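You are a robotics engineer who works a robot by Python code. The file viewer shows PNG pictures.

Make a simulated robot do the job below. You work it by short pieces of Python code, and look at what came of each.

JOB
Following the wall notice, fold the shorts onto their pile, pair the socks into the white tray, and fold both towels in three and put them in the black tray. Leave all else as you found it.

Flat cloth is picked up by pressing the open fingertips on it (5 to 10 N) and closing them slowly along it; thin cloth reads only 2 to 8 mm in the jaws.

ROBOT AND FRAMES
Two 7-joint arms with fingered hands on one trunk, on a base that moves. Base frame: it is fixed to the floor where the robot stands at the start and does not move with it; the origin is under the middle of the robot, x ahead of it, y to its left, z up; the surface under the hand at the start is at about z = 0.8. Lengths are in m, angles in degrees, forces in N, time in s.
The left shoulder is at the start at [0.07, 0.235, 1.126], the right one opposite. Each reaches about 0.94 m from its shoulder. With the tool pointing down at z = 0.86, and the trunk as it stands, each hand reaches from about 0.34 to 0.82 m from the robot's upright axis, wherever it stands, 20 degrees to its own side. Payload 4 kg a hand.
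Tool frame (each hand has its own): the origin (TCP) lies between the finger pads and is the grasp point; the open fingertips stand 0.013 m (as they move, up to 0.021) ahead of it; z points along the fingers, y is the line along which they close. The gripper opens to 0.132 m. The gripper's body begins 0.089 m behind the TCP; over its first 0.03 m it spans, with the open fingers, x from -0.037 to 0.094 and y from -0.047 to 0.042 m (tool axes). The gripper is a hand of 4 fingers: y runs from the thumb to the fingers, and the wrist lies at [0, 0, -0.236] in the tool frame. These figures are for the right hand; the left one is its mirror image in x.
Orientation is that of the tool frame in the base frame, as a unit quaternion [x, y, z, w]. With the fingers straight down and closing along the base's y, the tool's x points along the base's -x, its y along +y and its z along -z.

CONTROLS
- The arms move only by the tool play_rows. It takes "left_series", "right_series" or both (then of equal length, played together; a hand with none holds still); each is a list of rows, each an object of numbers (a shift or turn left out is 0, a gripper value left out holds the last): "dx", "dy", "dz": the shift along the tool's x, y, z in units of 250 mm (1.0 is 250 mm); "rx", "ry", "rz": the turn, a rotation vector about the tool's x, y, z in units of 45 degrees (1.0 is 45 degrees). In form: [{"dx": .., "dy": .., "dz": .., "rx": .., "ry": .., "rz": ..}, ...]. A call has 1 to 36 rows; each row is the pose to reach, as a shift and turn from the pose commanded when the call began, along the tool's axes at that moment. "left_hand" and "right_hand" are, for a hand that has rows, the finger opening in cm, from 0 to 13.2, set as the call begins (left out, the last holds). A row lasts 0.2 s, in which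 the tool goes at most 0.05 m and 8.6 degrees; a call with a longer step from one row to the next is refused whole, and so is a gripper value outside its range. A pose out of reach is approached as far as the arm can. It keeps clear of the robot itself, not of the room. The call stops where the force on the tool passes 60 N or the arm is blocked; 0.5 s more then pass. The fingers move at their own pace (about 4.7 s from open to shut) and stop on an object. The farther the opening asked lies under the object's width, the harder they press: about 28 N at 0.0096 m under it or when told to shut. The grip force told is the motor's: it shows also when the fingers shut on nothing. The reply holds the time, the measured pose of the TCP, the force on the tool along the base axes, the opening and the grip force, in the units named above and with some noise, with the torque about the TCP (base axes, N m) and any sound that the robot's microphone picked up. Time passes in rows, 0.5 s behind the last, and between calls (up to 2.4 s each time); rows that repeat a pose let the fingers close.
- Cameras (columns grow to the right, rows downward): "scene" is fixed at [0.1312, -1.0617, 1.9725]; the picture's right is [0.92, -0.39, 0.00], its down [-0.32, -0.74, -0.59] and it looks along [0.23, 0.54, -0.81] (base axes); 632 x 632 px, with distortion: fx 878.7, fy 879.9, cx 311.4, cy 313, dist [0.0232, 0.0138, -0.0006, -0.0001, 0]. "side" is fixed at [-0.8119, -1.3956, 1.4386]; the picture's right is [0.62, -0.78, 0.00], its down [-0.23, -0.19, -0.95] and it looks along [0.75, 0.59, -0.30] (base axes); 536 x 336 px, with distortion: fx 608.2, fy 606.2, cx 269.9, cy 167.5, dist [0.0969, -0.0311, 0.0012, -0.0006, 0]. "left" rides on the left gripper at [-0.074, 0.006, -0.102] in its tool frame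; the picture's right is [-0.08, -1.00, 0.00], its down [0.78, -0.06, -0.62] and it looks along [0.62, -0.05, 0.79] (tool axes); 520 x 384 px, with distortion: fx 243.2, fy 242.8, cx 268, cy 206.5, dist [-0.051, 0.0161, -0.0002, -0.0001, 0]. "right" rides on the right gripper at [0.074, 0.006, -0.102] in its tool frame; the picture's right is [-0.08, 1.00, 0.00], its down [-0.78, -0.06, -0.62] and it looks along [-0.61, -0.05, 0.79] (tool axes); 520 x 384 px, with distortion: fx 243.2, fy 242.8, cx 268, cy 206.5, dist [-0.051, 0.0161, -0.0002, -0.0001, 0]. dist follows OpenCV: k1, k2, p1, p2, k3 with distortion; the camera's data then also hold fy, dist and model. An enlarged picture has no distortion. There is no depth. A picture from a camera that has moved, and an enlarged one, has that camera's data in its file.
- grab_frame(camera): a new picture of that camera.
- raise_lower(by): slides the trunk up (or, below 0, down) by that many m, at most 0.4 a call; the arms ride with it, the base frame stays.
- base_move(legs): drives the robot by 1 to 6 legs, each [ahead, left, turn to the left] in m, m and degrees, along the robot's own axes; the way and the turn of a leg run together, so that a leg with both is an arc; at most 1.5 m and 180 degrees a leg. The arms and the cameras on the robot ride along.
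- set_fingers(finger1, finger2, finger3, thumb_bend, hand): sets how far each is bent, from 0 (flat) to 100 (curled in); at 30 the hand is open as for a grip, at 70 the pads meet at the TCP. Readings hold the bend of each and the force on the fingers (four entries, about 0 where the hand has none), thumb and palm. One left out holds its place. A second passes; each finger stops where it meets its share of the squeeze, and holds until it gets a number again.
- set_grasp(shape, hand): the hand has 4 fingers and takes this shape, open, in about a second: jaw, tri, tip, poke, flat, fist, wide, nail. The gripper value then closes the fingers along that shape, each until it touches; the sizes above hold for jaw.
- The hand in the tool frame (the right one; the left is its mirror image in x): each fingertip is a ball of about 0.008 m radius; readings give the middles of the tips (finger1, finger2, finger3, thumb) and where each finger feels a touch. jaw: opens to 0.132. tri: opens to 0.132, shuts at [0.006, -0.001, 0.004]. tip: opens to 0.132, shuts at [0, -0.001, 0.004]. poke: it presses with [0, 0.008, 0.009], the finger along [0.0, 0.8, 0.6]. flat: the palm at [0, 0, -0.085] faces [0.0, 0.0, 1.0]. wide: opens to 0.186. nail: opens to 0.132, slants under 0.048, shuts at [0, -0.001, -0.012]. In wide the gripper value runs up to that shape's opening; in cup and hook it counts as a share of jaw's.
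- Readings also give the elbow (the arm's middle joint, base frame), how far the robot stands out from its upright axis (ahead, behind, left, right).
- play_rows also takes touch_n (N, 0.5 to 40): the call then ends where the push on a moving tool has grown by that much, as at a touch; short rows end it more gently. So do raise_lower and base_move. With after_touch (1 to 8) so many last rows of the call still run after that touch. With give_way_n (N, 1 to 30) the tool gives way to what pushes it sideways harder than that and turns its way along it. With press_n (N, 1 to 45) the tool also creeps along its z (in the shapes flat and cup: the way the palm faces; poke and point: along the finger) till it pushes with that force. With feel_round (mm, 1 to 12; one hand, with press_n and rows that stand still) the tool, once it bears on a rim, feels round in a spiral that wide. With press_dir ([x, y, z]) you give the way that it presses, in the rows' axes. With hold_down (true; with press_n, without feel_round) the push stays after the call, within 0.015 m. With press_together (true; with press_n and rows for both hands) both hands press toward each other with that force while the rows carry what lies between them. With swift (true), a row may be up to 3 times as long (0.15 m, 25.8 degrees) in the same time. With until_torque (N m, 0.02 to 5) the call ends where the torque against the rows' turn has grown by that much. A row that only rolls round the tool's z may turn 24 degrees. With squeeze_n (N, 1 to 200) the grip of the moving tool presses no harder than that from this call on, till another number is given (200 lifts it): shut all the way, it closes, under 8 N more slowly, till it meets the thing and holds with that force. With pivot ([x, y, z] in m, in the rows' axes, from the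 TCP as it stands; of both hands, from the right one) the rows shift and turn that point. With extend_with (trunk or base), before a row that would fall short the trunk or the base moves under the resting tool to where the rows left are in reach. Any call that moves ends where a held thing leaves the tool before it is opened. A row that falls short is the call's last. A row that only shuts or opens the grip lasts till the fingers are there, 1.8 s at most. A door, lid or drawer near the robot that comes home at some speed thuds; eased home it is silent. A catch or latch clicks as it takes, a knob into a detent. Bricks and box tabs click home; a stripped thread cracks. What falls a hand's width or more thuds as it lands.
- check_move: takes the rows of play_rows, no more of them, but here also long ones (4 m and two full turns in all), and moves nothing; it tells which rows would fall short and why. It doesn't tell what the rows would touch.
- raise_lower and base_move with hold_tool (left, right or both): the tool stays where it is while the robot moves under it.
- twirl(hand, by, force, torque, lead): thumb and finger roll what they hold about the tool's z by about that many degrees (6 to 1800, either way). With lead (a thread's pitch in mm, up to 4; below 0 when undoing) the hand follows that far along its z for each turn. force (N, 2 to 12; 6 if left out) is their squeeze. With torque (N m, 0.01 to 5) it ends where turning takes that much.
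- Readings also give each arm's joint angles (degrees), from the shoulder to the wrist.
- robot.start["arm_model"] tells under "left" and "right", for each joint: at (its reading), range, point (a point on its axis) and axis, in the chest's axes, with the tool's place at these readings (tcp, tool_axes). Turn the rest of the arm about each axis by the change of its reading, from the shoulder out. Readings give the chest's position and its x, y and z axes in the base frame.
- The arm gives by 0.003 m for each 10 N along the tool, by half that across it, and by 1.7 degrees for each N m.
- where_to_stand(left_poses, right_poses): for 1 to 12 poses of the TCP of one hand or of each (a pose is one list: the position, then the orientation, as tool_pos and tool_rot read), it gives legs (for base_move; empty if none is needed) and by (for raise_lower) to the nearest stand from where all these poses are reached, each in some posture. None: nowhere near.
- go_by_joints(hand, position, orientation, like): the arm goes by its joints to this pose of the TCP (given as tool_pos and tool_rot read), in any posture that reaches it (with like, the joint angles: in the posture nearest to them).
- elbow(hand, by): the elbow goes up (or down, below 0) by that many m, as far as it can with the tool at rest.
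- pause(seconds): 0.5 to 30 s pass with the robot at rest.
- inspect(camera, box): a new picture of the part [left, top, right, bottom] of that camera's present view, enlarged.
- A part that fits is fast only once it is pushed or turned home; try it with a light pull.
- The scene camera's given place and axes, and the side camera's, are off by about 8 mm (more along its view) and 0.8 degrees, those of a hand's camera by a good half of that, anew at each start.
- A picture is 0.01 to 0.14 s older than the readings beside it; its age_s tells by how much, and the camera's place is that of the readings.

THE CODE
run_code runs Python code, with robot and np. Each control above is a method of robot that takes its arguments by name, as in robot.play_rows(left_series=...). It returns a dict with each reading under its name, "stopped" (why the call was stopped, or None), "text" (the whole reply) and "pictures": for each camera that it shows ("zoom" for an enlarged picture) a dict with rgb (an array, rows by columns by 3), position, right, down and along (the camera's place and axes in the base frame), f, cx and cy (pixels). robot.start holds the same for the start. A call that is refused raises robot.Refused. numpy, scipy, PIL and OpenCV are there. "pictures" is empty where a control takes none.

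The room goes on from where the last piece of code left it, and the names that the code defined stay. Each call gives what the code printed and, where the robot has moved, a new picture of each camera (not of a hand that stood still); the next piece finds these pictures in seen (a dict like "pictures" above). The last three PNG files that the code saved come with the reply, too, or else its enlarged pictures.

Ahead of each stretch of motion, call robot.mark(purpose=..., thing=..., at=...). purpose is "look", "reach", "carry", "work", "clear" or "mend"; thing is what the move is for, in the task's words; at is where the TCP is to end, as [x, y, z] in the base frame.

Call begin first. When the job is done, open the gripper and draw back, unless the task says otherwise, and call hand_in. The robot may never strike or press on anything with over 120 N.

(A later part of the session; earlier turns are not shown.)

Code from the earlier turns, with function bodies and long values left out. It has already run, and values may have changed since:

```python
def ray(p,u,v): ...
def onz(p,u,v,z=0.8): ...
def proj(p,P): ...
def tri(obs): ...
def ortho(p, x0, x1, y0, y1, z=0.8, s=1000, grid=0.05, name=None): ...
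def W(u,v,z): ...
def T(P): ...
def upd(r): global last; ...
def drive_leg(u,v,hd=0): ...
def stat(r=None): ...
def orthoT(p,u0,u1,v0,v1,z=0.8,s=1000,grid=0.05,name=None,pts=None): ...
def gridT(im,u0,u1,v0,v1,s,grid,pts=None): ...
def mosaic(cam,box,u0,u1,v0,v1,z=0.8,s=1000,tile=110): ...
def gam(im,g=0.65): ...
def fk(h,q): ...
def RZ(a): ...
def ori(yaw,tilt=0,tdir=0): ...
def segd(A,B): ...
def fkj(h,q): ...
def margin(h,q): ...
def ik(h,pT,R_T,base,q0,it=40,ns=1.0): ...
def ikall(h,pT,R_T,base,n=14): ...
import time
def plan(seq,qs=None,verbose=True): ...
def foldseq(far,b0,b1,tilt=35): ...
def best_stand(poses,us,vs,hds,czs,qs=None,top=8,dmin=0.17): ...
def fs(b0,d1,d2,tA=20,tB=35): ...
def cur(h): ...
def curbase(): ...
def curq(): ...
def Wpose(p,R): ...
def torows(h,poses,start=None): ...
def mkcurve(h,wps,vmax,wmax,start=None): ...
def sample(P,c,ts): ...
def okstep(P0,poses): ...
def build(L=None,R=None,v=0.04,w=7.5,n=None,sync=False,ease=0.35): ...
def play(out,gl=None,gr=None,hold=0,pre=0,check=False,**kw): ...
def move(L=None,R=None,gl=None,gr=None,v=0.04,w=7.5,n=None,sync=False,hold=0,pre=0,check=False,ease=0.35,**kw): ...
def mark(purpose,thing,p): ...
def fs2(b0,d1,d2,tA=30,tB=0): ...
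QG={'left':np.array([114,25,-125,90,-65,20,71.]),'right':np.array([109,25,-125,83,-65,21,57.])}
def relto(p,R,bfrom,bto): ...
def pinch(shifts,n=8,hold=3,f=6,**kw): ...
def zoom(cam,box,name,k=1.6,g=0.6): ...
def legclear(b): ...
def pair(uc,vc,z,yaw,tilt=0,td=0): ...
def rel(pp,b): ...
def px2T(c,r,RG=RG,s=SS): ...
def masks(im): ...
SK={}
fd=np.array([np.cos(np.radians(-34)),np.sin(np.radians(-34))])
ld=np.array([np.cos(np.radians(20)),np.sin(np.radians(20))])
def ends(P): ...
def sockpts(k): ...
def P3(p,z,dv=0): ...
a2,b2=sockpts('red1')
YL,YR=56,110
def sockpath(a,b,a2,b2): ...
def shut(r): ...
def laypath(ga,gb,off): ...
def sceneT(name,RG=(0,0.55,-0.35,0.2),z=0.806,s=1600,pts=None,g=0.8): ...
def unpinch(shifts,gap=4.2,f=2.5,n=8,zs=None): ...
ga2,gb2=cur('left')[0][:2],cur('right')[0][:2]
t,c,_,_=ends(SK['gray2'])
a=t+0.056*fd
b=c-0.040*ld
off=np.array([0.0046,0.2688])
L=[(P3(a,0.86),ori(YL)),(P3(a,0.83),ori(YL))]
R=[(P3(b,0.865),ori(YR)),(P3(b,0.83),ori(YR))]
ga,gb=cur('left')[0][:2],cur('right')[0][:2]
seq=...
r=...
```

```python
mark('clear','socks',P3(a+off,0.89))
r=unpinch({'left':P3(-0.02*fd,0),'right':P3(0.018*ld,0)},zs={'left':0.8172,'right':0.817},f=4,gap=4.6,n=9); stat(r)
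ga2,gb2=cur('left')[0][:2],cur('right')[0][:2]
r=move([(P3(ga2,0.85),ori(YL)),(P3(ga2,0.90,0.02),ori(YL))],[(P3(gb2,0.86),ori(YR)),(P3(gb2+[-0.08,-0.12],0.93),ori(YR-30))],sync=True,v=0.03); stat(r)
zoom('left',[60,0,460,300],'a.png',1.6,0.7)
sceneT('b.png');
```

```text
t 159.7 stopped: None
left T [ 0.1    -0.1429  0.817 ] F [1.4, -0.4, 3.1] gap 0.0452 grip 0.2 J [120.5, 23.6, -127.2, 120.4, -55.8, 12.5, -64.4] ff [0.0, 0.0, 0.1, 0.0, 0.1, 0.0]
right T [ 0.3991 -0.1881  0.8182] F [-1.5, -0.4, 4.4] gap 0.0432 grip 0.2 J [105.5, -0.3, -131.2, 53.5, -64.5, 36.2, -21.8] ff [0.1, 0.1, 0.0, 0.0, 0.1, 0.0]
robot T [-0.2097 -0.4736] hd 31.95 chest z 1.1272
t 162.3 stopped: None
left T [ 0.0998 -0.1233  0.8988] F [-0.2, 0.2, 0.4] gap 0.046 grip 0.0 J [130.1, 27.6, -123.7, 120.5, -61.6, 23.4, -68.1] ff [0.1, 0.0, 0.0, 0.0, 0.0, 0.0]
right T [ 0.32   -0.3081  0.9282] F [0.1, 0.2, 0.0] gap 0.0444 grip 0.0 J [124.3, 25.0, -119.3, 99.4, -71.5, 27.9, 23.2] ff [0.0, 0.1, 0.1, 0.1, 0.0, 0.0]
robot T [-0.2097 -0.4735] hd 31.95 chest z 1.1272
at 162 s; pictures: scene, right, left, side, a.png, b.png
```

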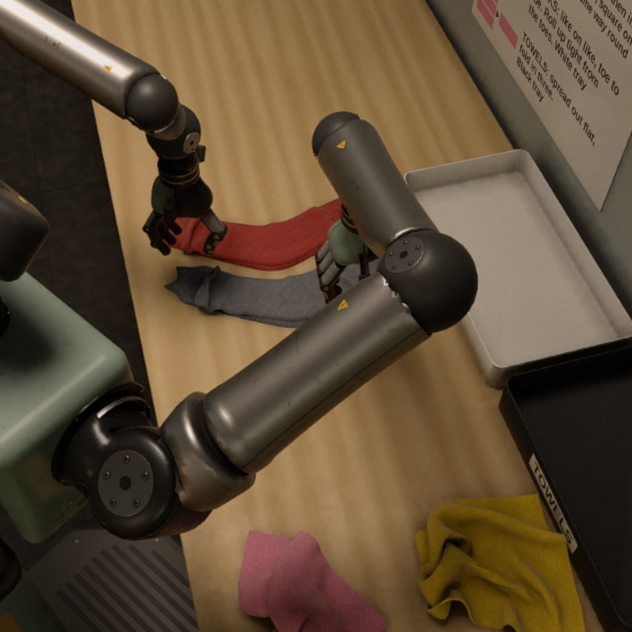

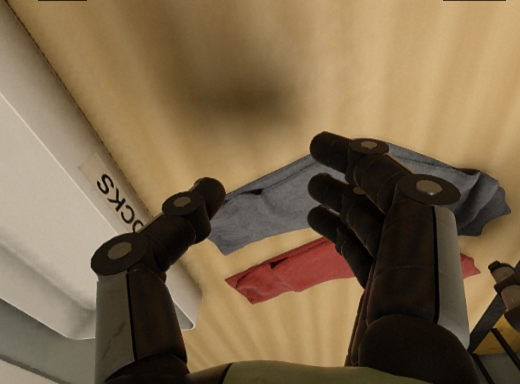

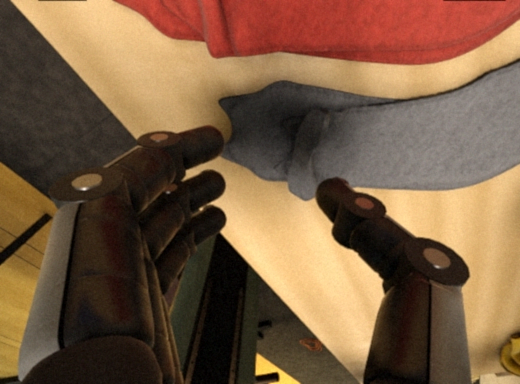

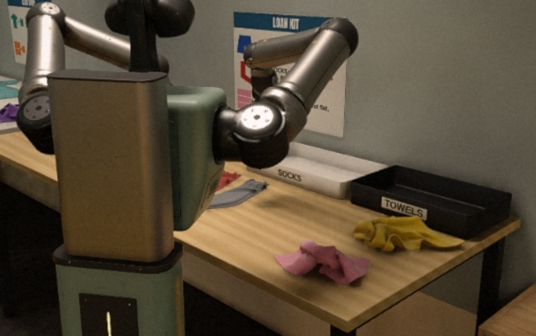

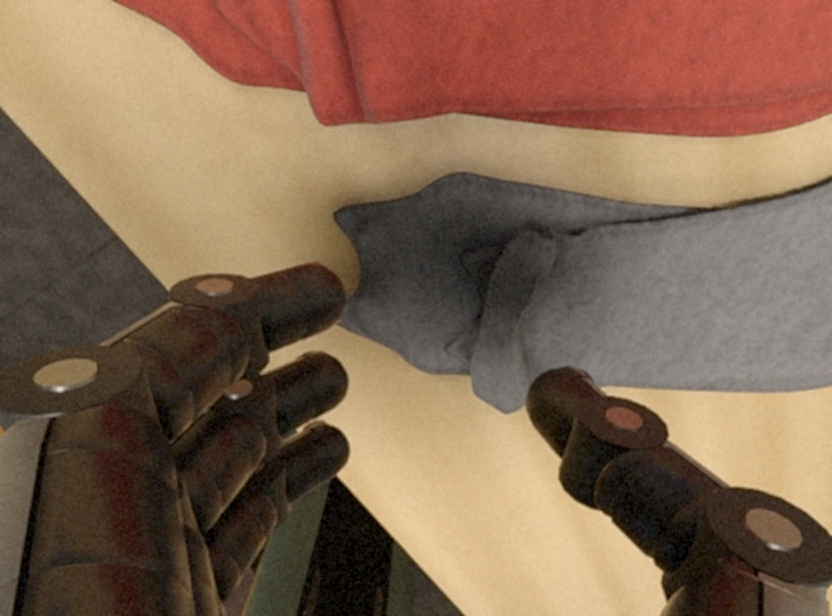

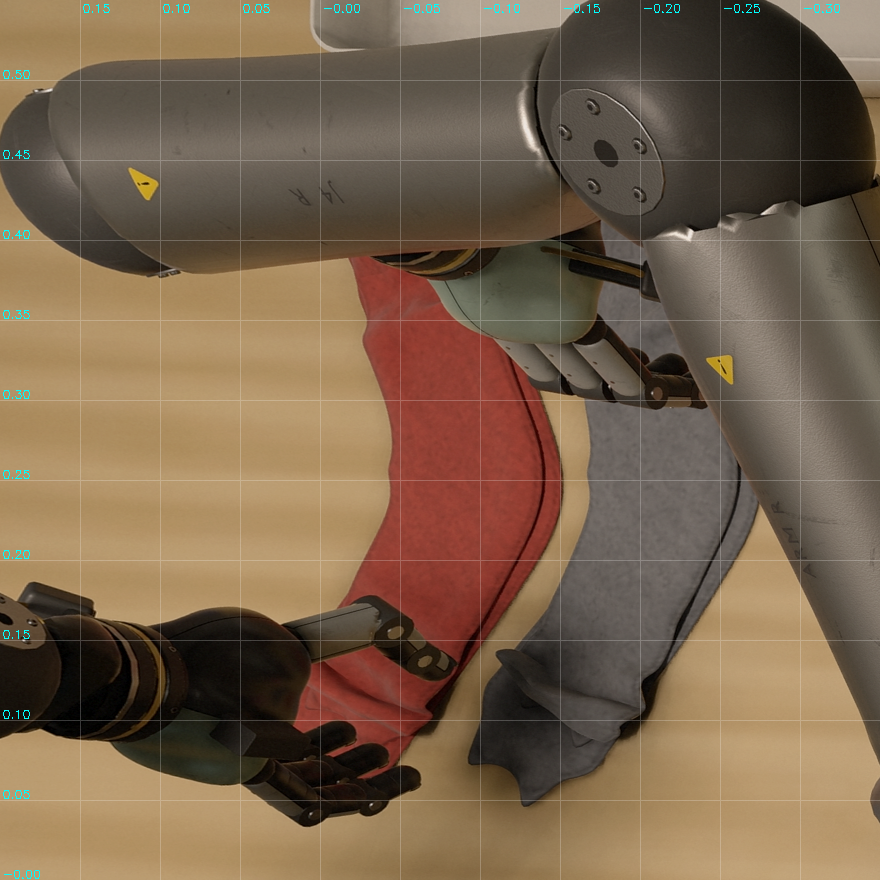

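```python
zoom('scene',[150,245,260,335],'a.png',1.5,0.6)
zoom('left',[200,50,400,220],'b.png',1.6,0.6)
def pad(psi,al=9): return ori(psi+90,90-al,psi)
core=[((0.07,-0.125,0.815),ori(56)),((0.125,-0.16,0.845),ori(56,60,146))]
pads=[((0.12,-0.16,0.875),pad(-34)),((0.27,-0.26,0.865),pad(-34)),((0.2,-0.21,0.885),pad(-20)),((0.38,-0.24,0.875),pad(0)),((0.3,-0.21,0.89),pad(21)),((0.47,-0.15,0.885),pad(21))]
Qs={'left':QG['left']-[0,0,0,0,0,0,100],'right':QG['right']-[0,0,0,0,0,0,50]}
def search(h,poses,us,vs,hds,czs,top=6):
    res=[]
    for u in us:
        for v in vs:
            for hd in hds:
                for cz in czs:
                    b=(u,v,hd,cz); w,_=plan([(b,x if h=='left' else None,x if h=='right' else None) for x in poses],qs=Qs,verbose=False)
                    res.append((round(float(w),1),b))
    res.sort(reverse=True); print(h,res[:top]); return res
t0=time.time()
rr=search('right',[core[0],((0.1,-0.15,0.9),ori(56,40,-34))]+pads,(-0.3,-0.4),(-0.1,0.05,0.2),(-20,0,20),(1.126,1.25))
rl=search('left',[core[0],((0.1,-0.15,0.9),ori(56,40,-34))]+pads,(-0.3,-0.4),(-0.45,-0.3,-0.15),(-20,0,20),(1.126,1.25))
rc=search('right',core,(-0.3,-0.4),(-0.3,-0.15,0.0),(0,20,40),(1.126,1.25))
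rc2=search('left',core,(-0.3,-0.4),(-0.5,-0.4,-0.3),(0,20,40),(1.126,1.25))
print(time.time()-t0)
```

```text
right [(-37.4, (-0.4, 0.2, -20, 1.126)), (-53.8, (-0.4, 0.05, -20, 1.126)), (-62.9, (-0.4, 0.2, -20, 1.25)), (-63.2, (-0.4, -0.1, -20, 1.25)), (-64.1, (-0.4, 0.05, -20, 1.25)), (-74.8, (-0.4, 0.2, 0, 1.25))]
left [(13.7, (-0.4, -0.45, 20, 1.126)), (12.8, (-0.4, -0.45, 0, 1.126)), (11.7, (-0.3, -0.45, 20, 1.25)), (10.6, (-0.4, -0.45, 0, 1.25)), (10.0, (-0.4, -0.15, 0, 1.126)), (6.6, (-0.4, -0.3, 0, 1.126))]
right [(25.0, (-0.3, -0.15, 0, 1.126)), (24.2, (-0.3, -0.3, 20, 1.126)), (22.8, (-0.4, -0.3, 20, 1.126)), (22.7, (-0.3, -0.3, 20, 1.25)), (22.4, (-0.3, -0.3, 40, 1.25)), (22.3, (-0.4, -0.3, 40, 1.25))]
left [(-46.4, (-0.3, -0.4, 0, 1.25)), (-49.6, (-0.3, -0.5, 0, 1.25)), (-52.2, (-0.3, -0.3, 0, 1.126)), (-54.9, (-0.3, -0.4, 0, 1.126)), (-73.6, (-0.3, -0.5, 0, 1.126)), (-75.4, (-0.3, -0.4, 20, 1.126))]
28.469199180603027
at 162 s; pictures: a.png, b.png
```

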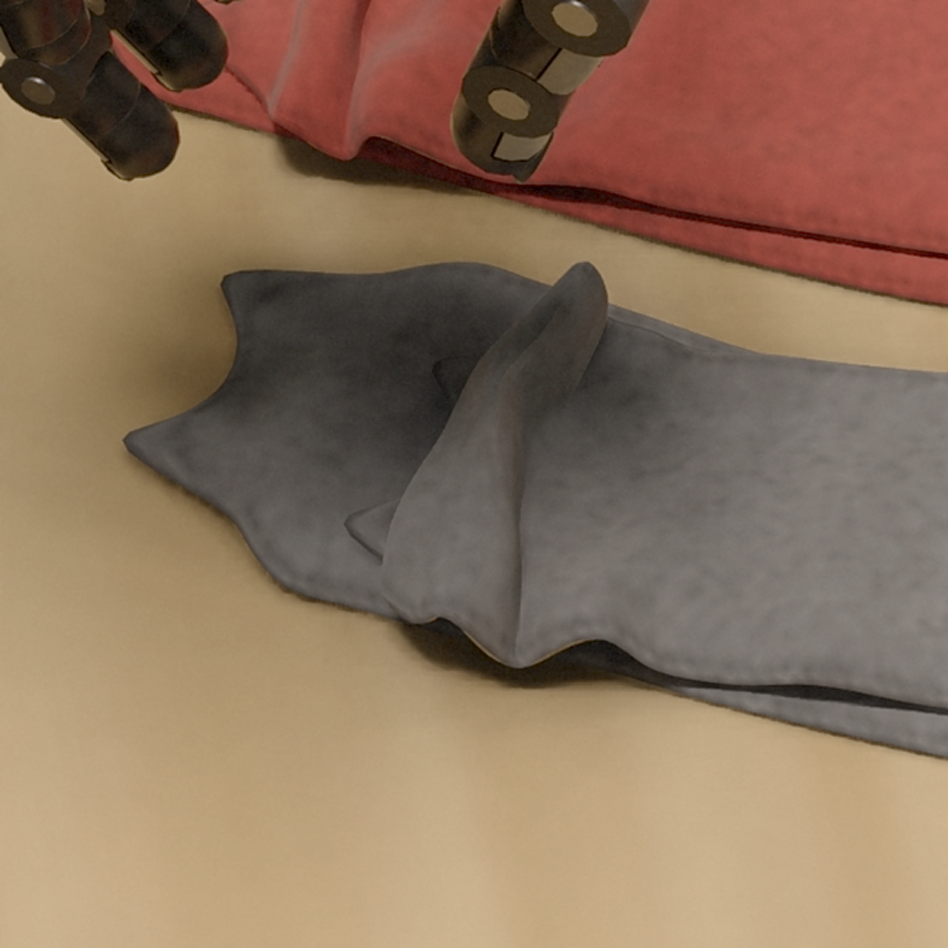

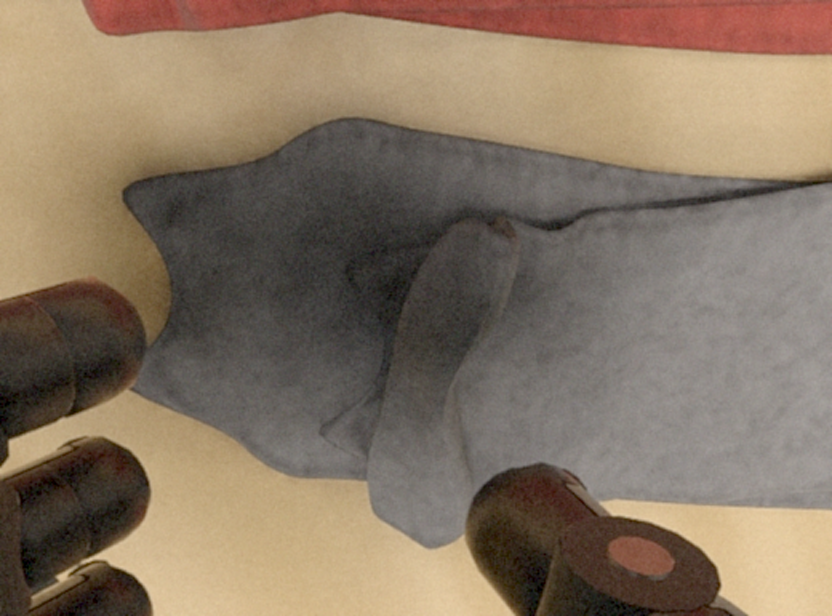

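```python
res=[]
core=[((0.07,-0.125,0.815),ori(56)),((0.09,-0.14,0.82),ori(56,25,-34)),((0.135,-0.17,0.845),ori(56,75,146))]
for u in(-0.3,-0.35,-0.4):
    for v in(-0.45,-0.38,-0.3,-0.22):
        for hd in(5,15,25):
            for cz in(1.126,1.2):
                b=(u,v,hd,cz)
                w1,_=plan([(b,None,x) for x in core],qs=Qs,verbose=False)
                if w1<3: continue
                w2,_=plan([(b,x,None) for x in [((0.1,-0.15,0.9),ori(56,40,-34))]+pads],qs=Qs,verbose=False)
                res.append((round(min(w1,w2),1),round(w1),round(w2),b))
res.sort(reverse=True); print(*res[:8],sep='\n')
b=res[0][3]
plan([(b,None,x) for x in core],qs=Qs); plan([(b,x,None) for x in [((0.1,-0.15,0.9),ori(56,40,-34))]+pads],qs=Qs)
```

```text
(7.6, 9, 8, (-0.3, -0.3, 25, 1.126))
(7.4, 7, 13, (-0.4, -0.22, 5, 1.126))
(6.0, 14, 6, (-0.35, -0.22, 15, 1.126))
(5.2, 6, 5, (-0.4, -0.3, 15, 1.126))
(4.3, 4, 7, (-0.35, -0.22, 5, 1.2))
(4.0, 4, 9, (-0.35, -0.3, 15, 1.126))
(3.7, 5, 4, (-0.35, -0.22, 5, 1.126))
(3.2, 3, 11, (-0.35, -0.38, 25, 1.126))
(-0.3, -0.3, 25, 1.126)  r m=24 q=[114, 8, -116, 114, -60, 13, 73] el=[0.16, -0.36, 1.26]
(-0.3, -0.3, 25, 1.126)  r m=9 q=[122, -14, -122, 110, -68, 16, 83] el=[0.07, -0.26, 1.29]
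(-0.3, -0.3, 25, 1.126)  r m=32 q=[86, 44, -115, 88, -24, 69, 40] el=[0.2, -0.57, 1.1]
(-0.3, -0.3, 25, 1.126)  l m=8 q=[111, 34, -109, 136, -42, -19, -52] el=[-0.15, 0.22, 1.23]
(-0.3, -0.3, 25, 1.126)  l m=12 q=[62, 51, -109, 132, 25, -19, -129] el=[-0.26, 0.26, 1.0]
(-0.3, -0.3, 25, 1.126)  l m=39 q=[63, 23, -100, 105, 16, -24, -118] el=[-0.12, 0.16, 0.97]
(-0.3, -0.3, 25, 1.126)  l m=21 q=[56, 30, -102, 123, 37, -42, -138] el=[-0.17, 0.18, 0.94]
(-0.3, -0.3, 25, 1.126)  l m=23 q=[58, 0, -96, 82, 38, -52, -130] el=[-0.06, 0.04, 0.94]
(-0.3, -0.3, 25, 1.126)  l m=14 q=[83, -9, -124, 92, 40, -98, -97] el=[-0.0, 0.01, 1.07]
(-0.3, -0.3, 25, 1.126)  l m=11 q=[68, -12, -100, 55, 24, -62, -102] el=[-0.02, -0.02, 1.0]
at 162 s; pictures: none, as the robot has not moved
```

```python
toe=np.array([0.0595,-0.111]); psi=-32; fdg=np.array([np.cos(np.radians(psi)),np.sin(np.radians(psi))])
g=toe+0.028*fdg
mark('reach','socks',P3(g,0.85))
r=upd(robot.base_move(legs=[drive_leg(-0.35,-0.25,14)])); stat(r)
L=[((0.06,0.10,0.93),ori(56,35,-34))]; R=[((0.13,-0.18,0.90),ori(60)),(P3(g,0.85),ori(psi+90))]
t=move(L,R,check=True); print(t[:100])
r=move(L,R,gr=3.4); stat(r)
p=robot.grab_frame(camera='right')['pictures']['right']
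orthoT(p,0.0,0.2,-0.25,-0.03,z=0.804,s=3000,grid=0.02,name='a.png',pts=[g,g+0.026*fdg,g-0.026*fdg]);
```

```text
t 164.6 stopped: None
left T [ 0.056  -0.0198  0.8989] F [0.0, 0.1, 0.1] gap 0.046 grip 0.1 J [130.1, 27.6, -123.7, 120.5, -61.6, 23.4, -68.1] ff [0.0, 0.0, 0.0, 0.0, 0.0, 0.1]
right T [ 0.2081 -0.2634  0.9285] F [0.1, 0.0, 0.0] gap 0.0444 grip 0.0 J [124.3, 25.0, -119.3, 99.5, -71.5, 27.9, 23.3] ff [0.0, 0.0, 0.1, 0.0, 0.1, 0.1]
robot T [-0.3499 -0.2643] hd 14.25 chest z 1.1274
every row is in reach
left fingertips at the last pose, as now bent (base frame): [[0.295, 0.125, 0.
t 166.6 stopped: None
left T [0.0601 0.0999 0.9298] F [1.3, -0.6, -0.3] gap 0.046 grip 0.1 J [130.2, 79.3, -121.3, 131.4, -56.3, 7.6, -82.4] ff [0.0, 0.1, 0.0, 0.0, 0.0, 0.0]
right T [ 0.0835 -0.1266  0.8497] F [0.2, 0.0, 0.2] gap 0.0344 grip 0.0 J [113.7, 6.1, -110.8, 104.2, -66.9, 18.4, 53.5] ff [0.0, 0.0, 0.0, 0.1, 0.1, 0.0]
robot T [-0.3499 -0.2643] hd 14.25 chest z 1.1273
at 167 s; pictures: scene, right, left, side, a.png
```

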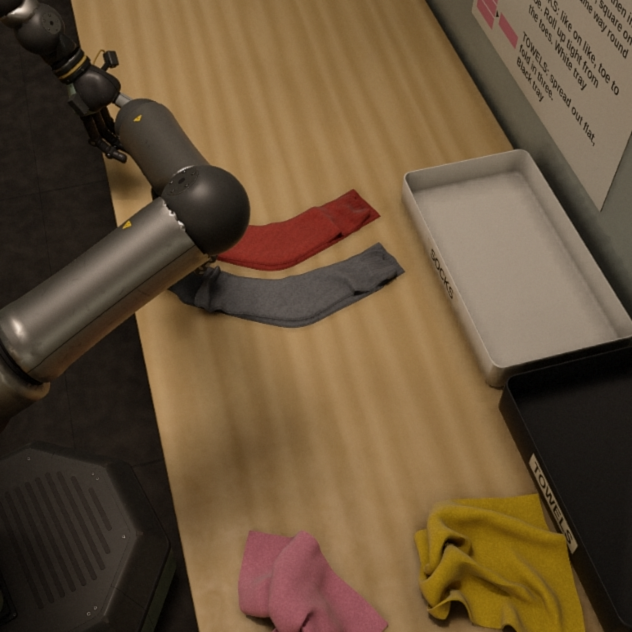

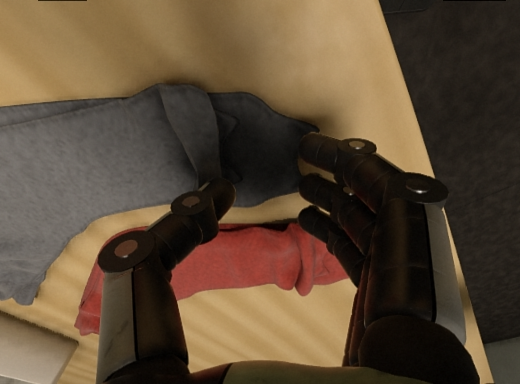

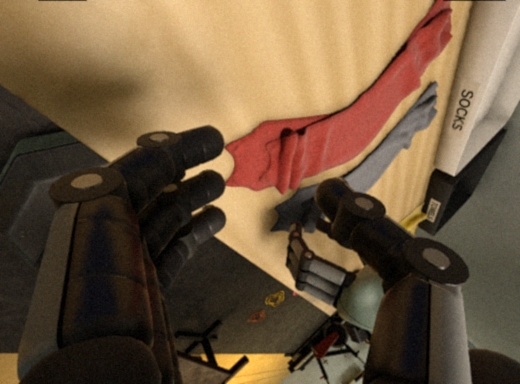

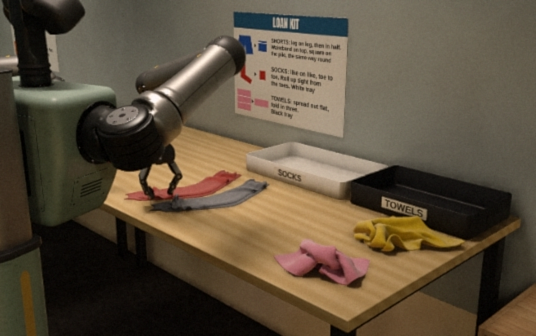

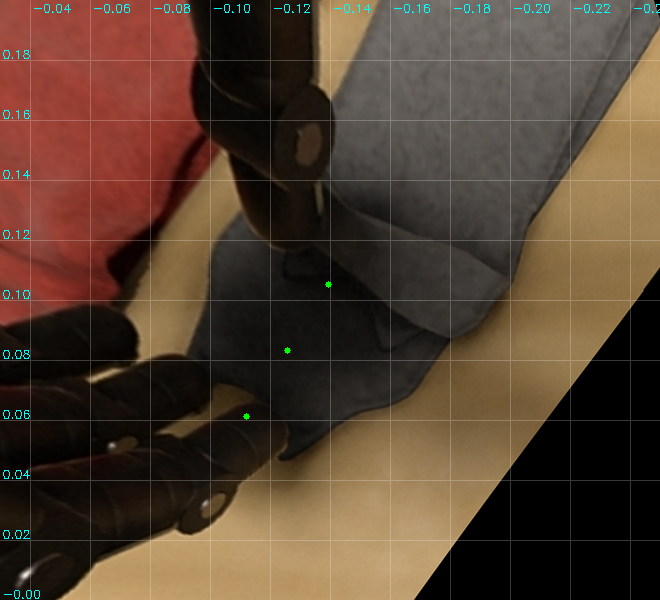

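```python
g=toe+0.025*fdg
mark('reach','socks',P3(g,0.815))
r=move(R=[(P3(g,0.82),ori(psi+90))],v=0.012)
r=play({'right':[cur('right')]*4},press_n=6); stat(r)
zoom('right',[130,60,400,260],'a.png',1.3,0.6)
mark('work','socks',P3(g+0.008*fdg,0.815))
r=pinch({'right':P3(0.008*fdg,0)},n=6,hold=2,f=6,squeeze_n=10); stat(r); print(shut(r))
zoom('right',[130,60,400,260],'b.png',1.3,0.6)
zoom('side',[130,170,230,232],'c.png',1.6,0.6)
```

```text
t 168.5 stopped: None
left T [0.0593 0.1004 0.9297] F [1.5, -1.0, -0.4] gap 0.046 grip 0.1 J [130.2, 79.3, -121.3, 131.4, -56.3, 7.6, -82.5] ff [0.0, 0.0, 0.0, 0.0, 0.0, 0.1]
right T [ 0.081  -0.123   0.8153] F [0.0, -0.7, 6.4] gap 0.0348 grip 0.1 J [109.8, 5.0, -112.7, 103.5, -65.2, 14.1, 53.7] ff [0.0, 0.0, 0.0, 0.0, 0.1, 0.0]
robot T [-0.3498 -0.2642] hd 14.25 chest z 1.1274
t 170.6 stopped: None
left T [0.0596 0.1003 0.9295] F [1.4, -0.7, 0.1] gap 0.046 grip 0.1 J [130.2, 79.3, -121.3, 131.4, -56.3, 7.6, -82.5] ff [0.0, 0.1, 0.0, 0.1, 0.0, 0.0]
right T [ 0.0884 -0.1275  0.816 ] F [1.1, -1.5, 7.5] gap 0.0 grip 9.6 J [110.0, 5.7, -113.1, 103.1, -65.3, 14.2, 52.7] ff [0.0, 0.9, 0.0, 0.0, 0.1, 0.0]
robot T [-0.3499 -0.2642] hd 14.25 chest z 1.1273
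{'left': 0.063, 'right': 0.0184}
at 171 s; pictures: scene, right, side, a.png, b.png, c.png
```

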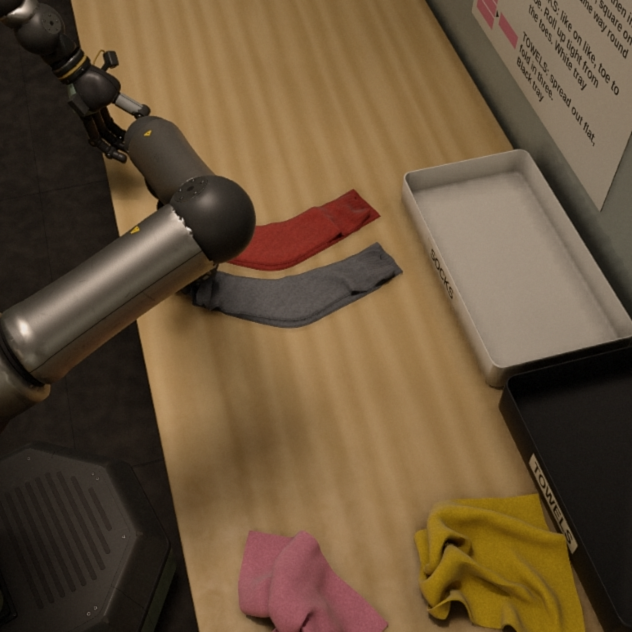

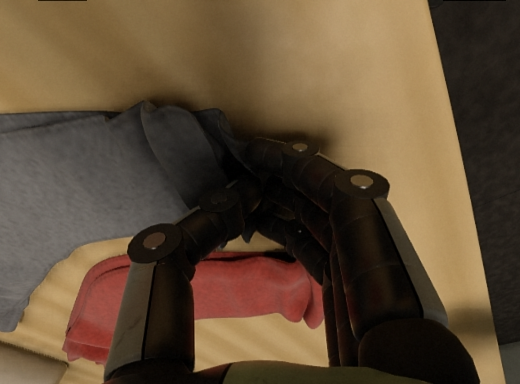

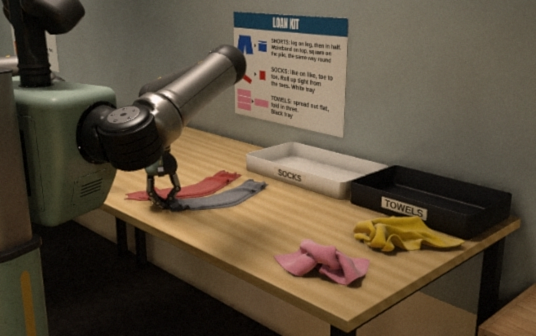

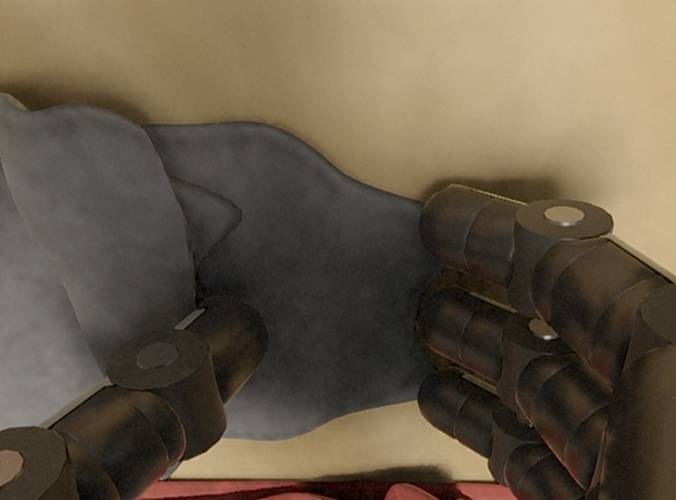

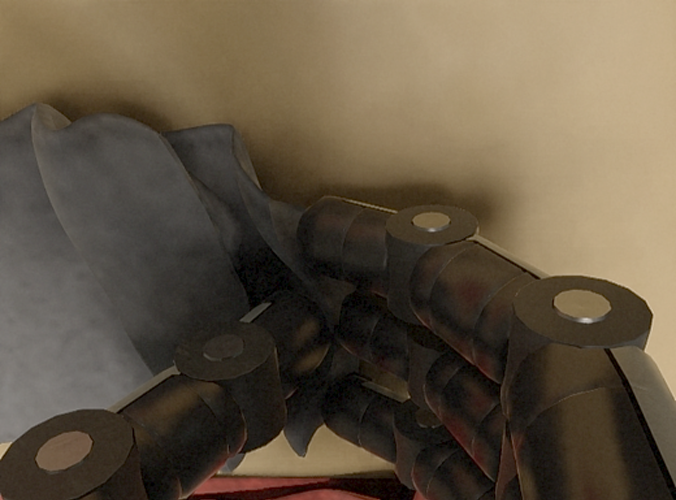

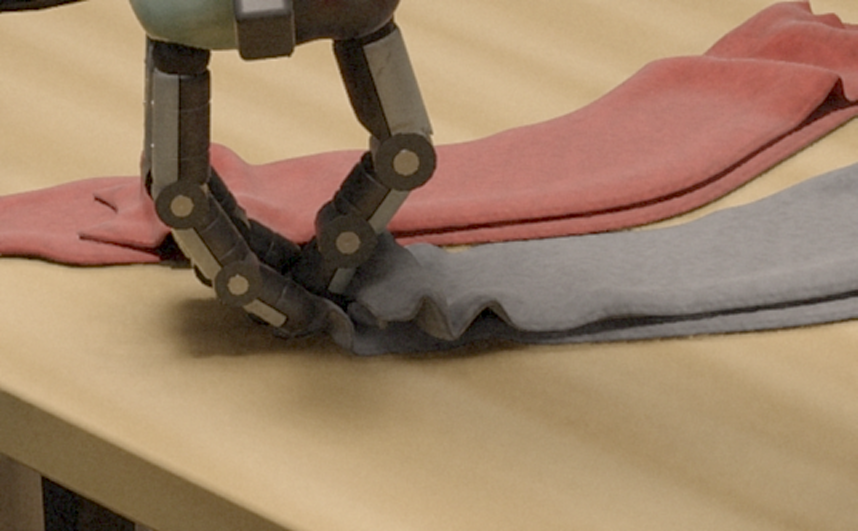

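```python
def sp(s,z,tilt,toe_=None,psi_=None):
    t_=toe if toe_ is None else toe_; p_=psi if psi_ is None else psi_
    d=np.array([np.cos(np.radians(p_)),np.sin(np.radians(p_))])
    return (P3(t_+s*d,z),ori(p_+90,tilt,p_+180))
R=[sp(0.038,0.842,12),sp(0.062,0.852,36),sp(0.085,0.84,52)]
mark('work','socks',R[-1][0])
r=move(R=R,v=0.01,w=6); stat(r); print(shut(r))
zoom('side',[130,160,230,222],'a.png',1.6,0.6)
o=build(None,[sp(0.094,0.843,52),sp(0.112,0.842,50),sp(0.125,0.85,42),sp(0.115,0.88,20),sp(0.08,0.885,0)],v=0.011,w=7)
mark('clear','socks',sp(0.08,0.885,0)[0])
r=play(o,pre=2,gr=2.6); stat(r)
zoom('side',[130,170,230,232],'b.png',1.6,0.6)
zoom('right',[130,60,400,260],'c.png',1.6,0.6)
```

```text
t 173.4 stopped: None
left T [0.0597 0.1005 0.9295] F [1.4, -0.6, -0.1] gap 0.046 grip 0.0 J [130.3, 79.5, -121.3, 131.5, -56.4, 7.6, -82.6] ff [0.0, 0.0, 0.0, 0.0, 0.0, 0.0]
right T [ 0.1316 -0.1572  0.8373] F [0.3, 0.5, 0.5] gap 0.0 grip 10.6 J [95.4, 23.3, -113.8, 76.1, -54.2, 60.9, 19.7] ff [0.0, 0.0, 0.1, 0.1, 0.0, 0.0]
robot T [-0.3499 -0.2642] hd 14.25 chest z 1.1273
{'left': 0.063, 'right': 0.018}
t 177.7 stopped: None
left T [0.0598 0.1005 0.9294] F [2.0, -0.6, -0.4] gap 0.046 grip 0.0 J [130.2, 79.3, -121.3, 131.4, -56.3, 7.6, -82.5] ff [0.0, 0.1, 0.0, 0.0, 0.0, 0.0]
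right T [ 0.1271 -0.1529  0.8848] F [0.3, 0.1, 0.2] gap 0.0268 grip 0.0 J [118.2, 10.9, -113.0, 101.8, -67.3, 23.5, 46.2] ff [0.1, 0.0, 0.0, 0.0, 0.0, 0.0]
robot T [-0.3499 -0.2642] hd 14.25 chest z 1.1275
at 178 s; pictures: scene, right, side, a.png, b.png, c.png
```

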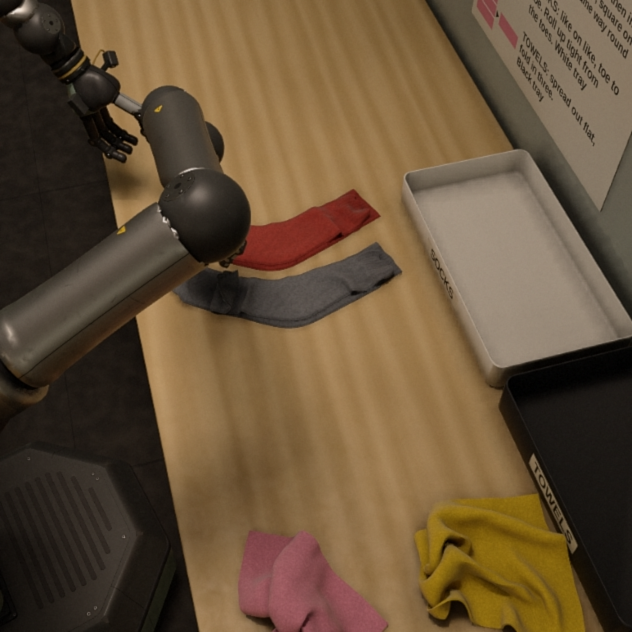

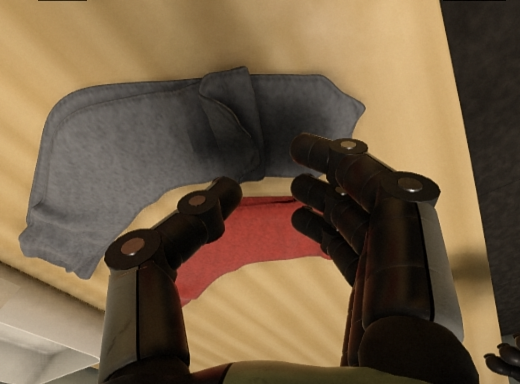

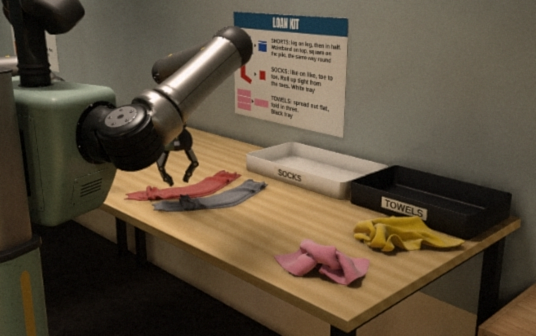

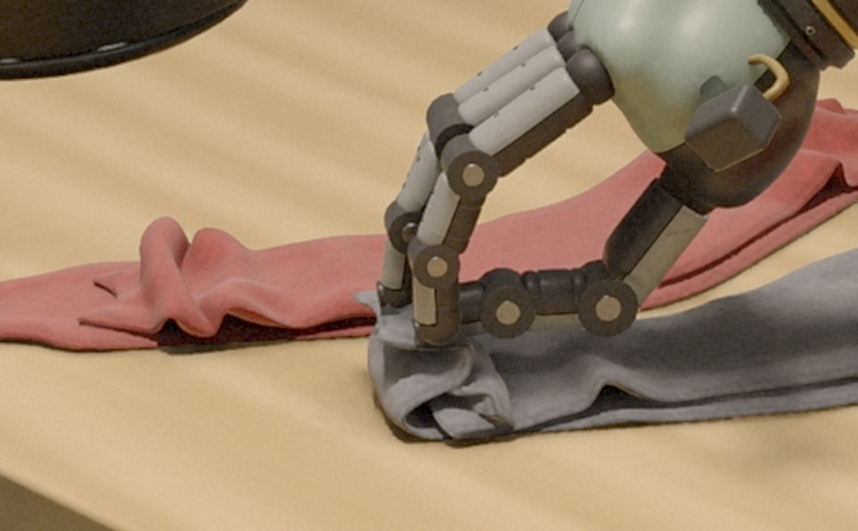

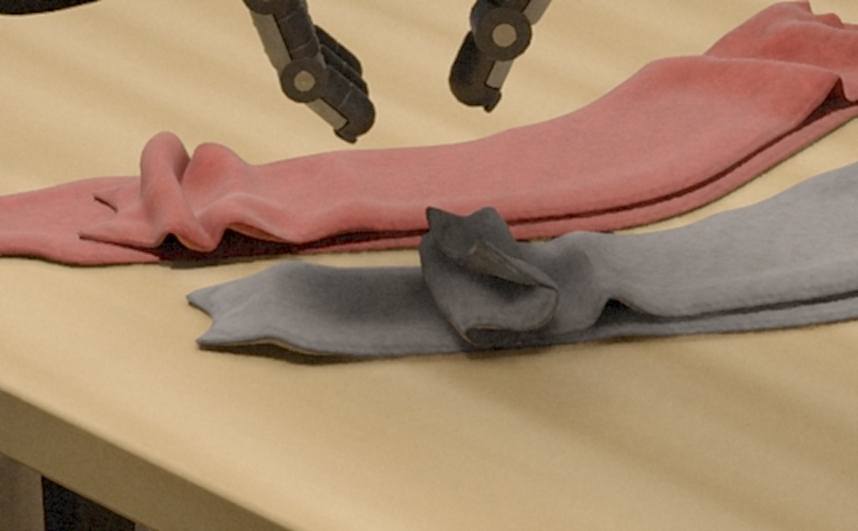

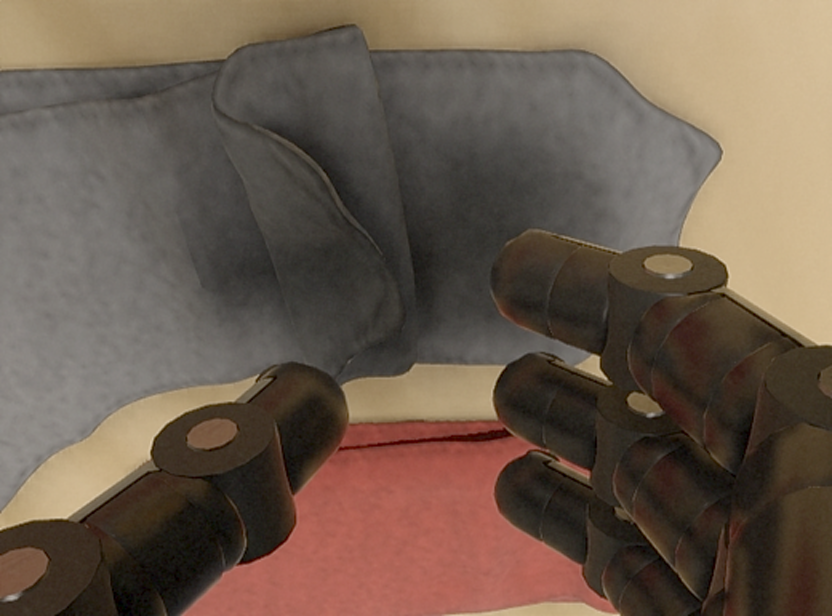

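```python
zs=zoom('side',[160,185,205,213],'a.png',1.8,0.55)
zr=zoom('right',[170,50,330,200],'b.png',1.8,0.55)
zc=zoom('scene',[195,255,275,335],'c.png',1.3,0.55)
print(zs['rgb'].shape,zr['rgb'].shape)
```

```text
(332, 536, 3) (385, 520, 3)
at 178 s; pictures: a.png, b.png, c.png
```

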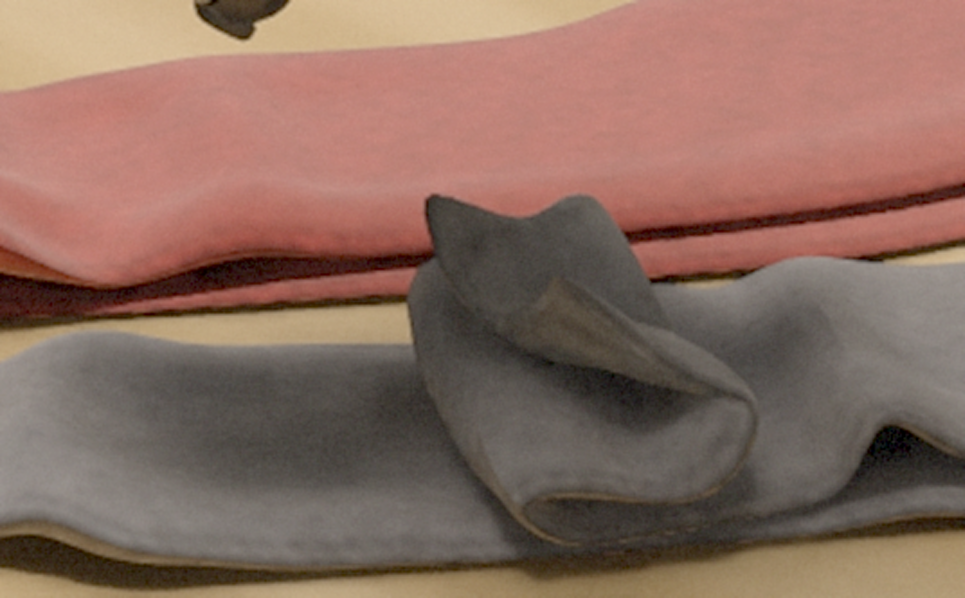

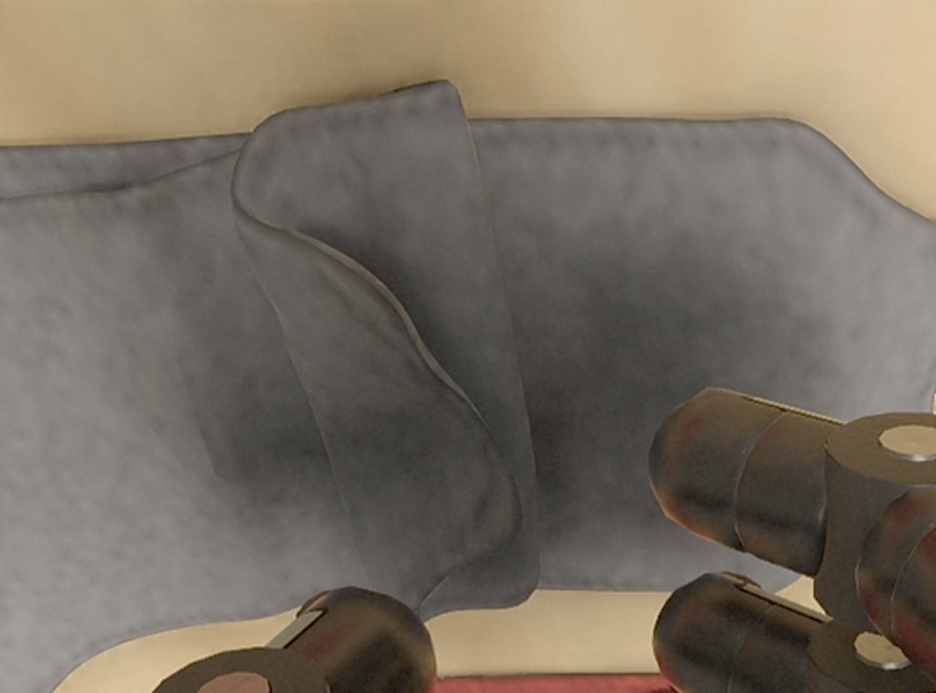

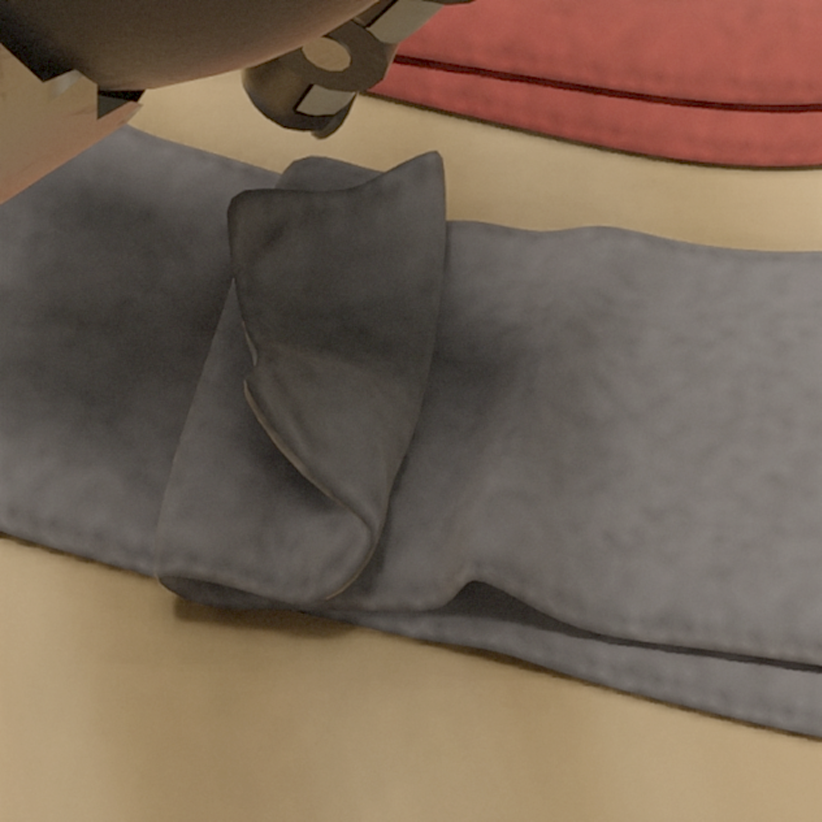

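```python
def sw(P,toe_=None,psi_=None):
    t_=toe if toe_ is None else toe_; p_=np.radians(psi if psi_ is None else psi_)
    d=np.array(P[:2])-t_; return np.round([d@[np.cos(p_),np.sin(p_)],d@[-np.sin(p_),np.cos(p_)],P[2]],4)
for nm,(a1,a2,a3) in dict(spA=((400,305),(247,383),(558,280)),spB=((520,510),(232,198),(430,198)),fold=((450,82),(160,580),(530,520)),f2=((235,185),(372,540),(755,410))).items():
    X,e=tri([(zr,a1[0]/1.8,a1[1]/1.8),(zc,a2[0]/1.3,a2[1]/1.3)]); X2,e2=tri([(zr,a1[0]/1.8,a1[1]/1.8),(zs,a3[0]/1.8,a3[1]/1.8)])
    print(nm,sw(T(X)),np.round(e,4),sw(T(X2)),np.round(e2,4),[sw(T(onz(zr,a1[0]/1.8,a1[1]/1.8,z))) for z in(0.82,0.835)])
p=seen['right']; print([sw(T(onz(p,u,v,0.803))) for u,v in((366,108),(322,76),(300,175),(180,82),(165,192))])
```

```text
spA [ 0.0983 -0.0275  0.8311] [0. 0.] [ 0.0904 -0.0284  0.8338] [0.0074 0.0074] [array([ 0.1001, -0.0243,  0.82  ]), array([ 0.0977, -0.0287,  0.835 ])]
spB [0.0849 0.0038 0.835 ] [0.0008 0.0008] [0.0767 0.0035 0.8346] [0.0078 0.0078] [array([0.0856, 0.0105, 0.82  ]), array([0.0846, 0.003 , 0.835 ])]
fold [ 0.0897 -0.0507  0.8057] [0.0004 0.0004] [ 0.0829 -0.0504  0.8076] [0.0069 0.0069] [array([ 0.0887, -0.0522,  0.82  ]), array([ 0.0874, -0.0541,  0.835 ])]
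f2 [ 0.1221 -0.0409  0.8146] [0.0004 0.0004] [ 0.1137 -0.0424  0.8189] [0.0066 0.0066] [array([ 0.1203, -0.0423,  0.82  ]), array([ 0.1161, -0.0451,  0.835 ])]
[array([ 0.006 , -0.0166,  0.803 ]), array([ 0.0394, -0.0403,  0.803 ]), array([0.0546, 0.0368, 0.803 ]), array([ 0.1369, -0.0447,  0.803 ]), array([0.1782, 0.0446, 0.803 ])]
at 178 s; pictures: none, as the robot has not moved
```

```python
def spw(s,w,z,tilt=0,toe_=None,psi_=None,dyaw=0):
    t_=toe if toe_ is None else toe_; p_=psi if psi_ is None else psi_
    d=np.array([np.cos(np.radians(p_)),np.sin(np.radians(p_))]); n=np.array([-d[1],d[0]])
    return (P3(t_+s*d+w*n,z),ori(p_+90+dyaw,tilt,p_+180+dyaw))
mark('mend','socks',spw(0.103,-0.011,0.832)[0])
r=move(R=[spw(0.102,-0.011,0.86,dyaw=10),spw(0.102,-0.011,0.8325,dyaw=10)],gr=3.8,v=0.012)
r=play({'right':[cur('right')]*8},gr=0,squeeze_n=8); stat(r); print(shut(r))
zoom('side',[130,170,230,232],'a.png',1.6,0.6)
zoom('right',[130,60,400,260],'b.png',1.3,0.6)
```

```text
t 183.1 stopped: None
left T [0.0597 0.1005 0.9294] F [1.6, -0.6, -0.3] gap 0.046 grip 0.1 J [130.3, 79.4, -121.3, 131.4, -56.4, 7.6, -82.5] ff [0.0, 0.0, 0.0, 0.0, 0.0, 0.0]
right T [ 0.1395 -0.1735  0.8323] F [0.3, 0.1, 0.3] gap 0.0 grip 8.5 J [114.7, 12.4, -118.8, 102.6, -62.3, 18.5, 34.6] ff [0.1, 0.1, 0.0, 0.1, 0.0, 0.0]
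robot T [-0.3499 -0.2642] hd 14.25 chest z 1.1271
{'left': 0.063, 'right': 0.0118}
at 183 s; pictures: scene, right, side, a.png, b.png
```

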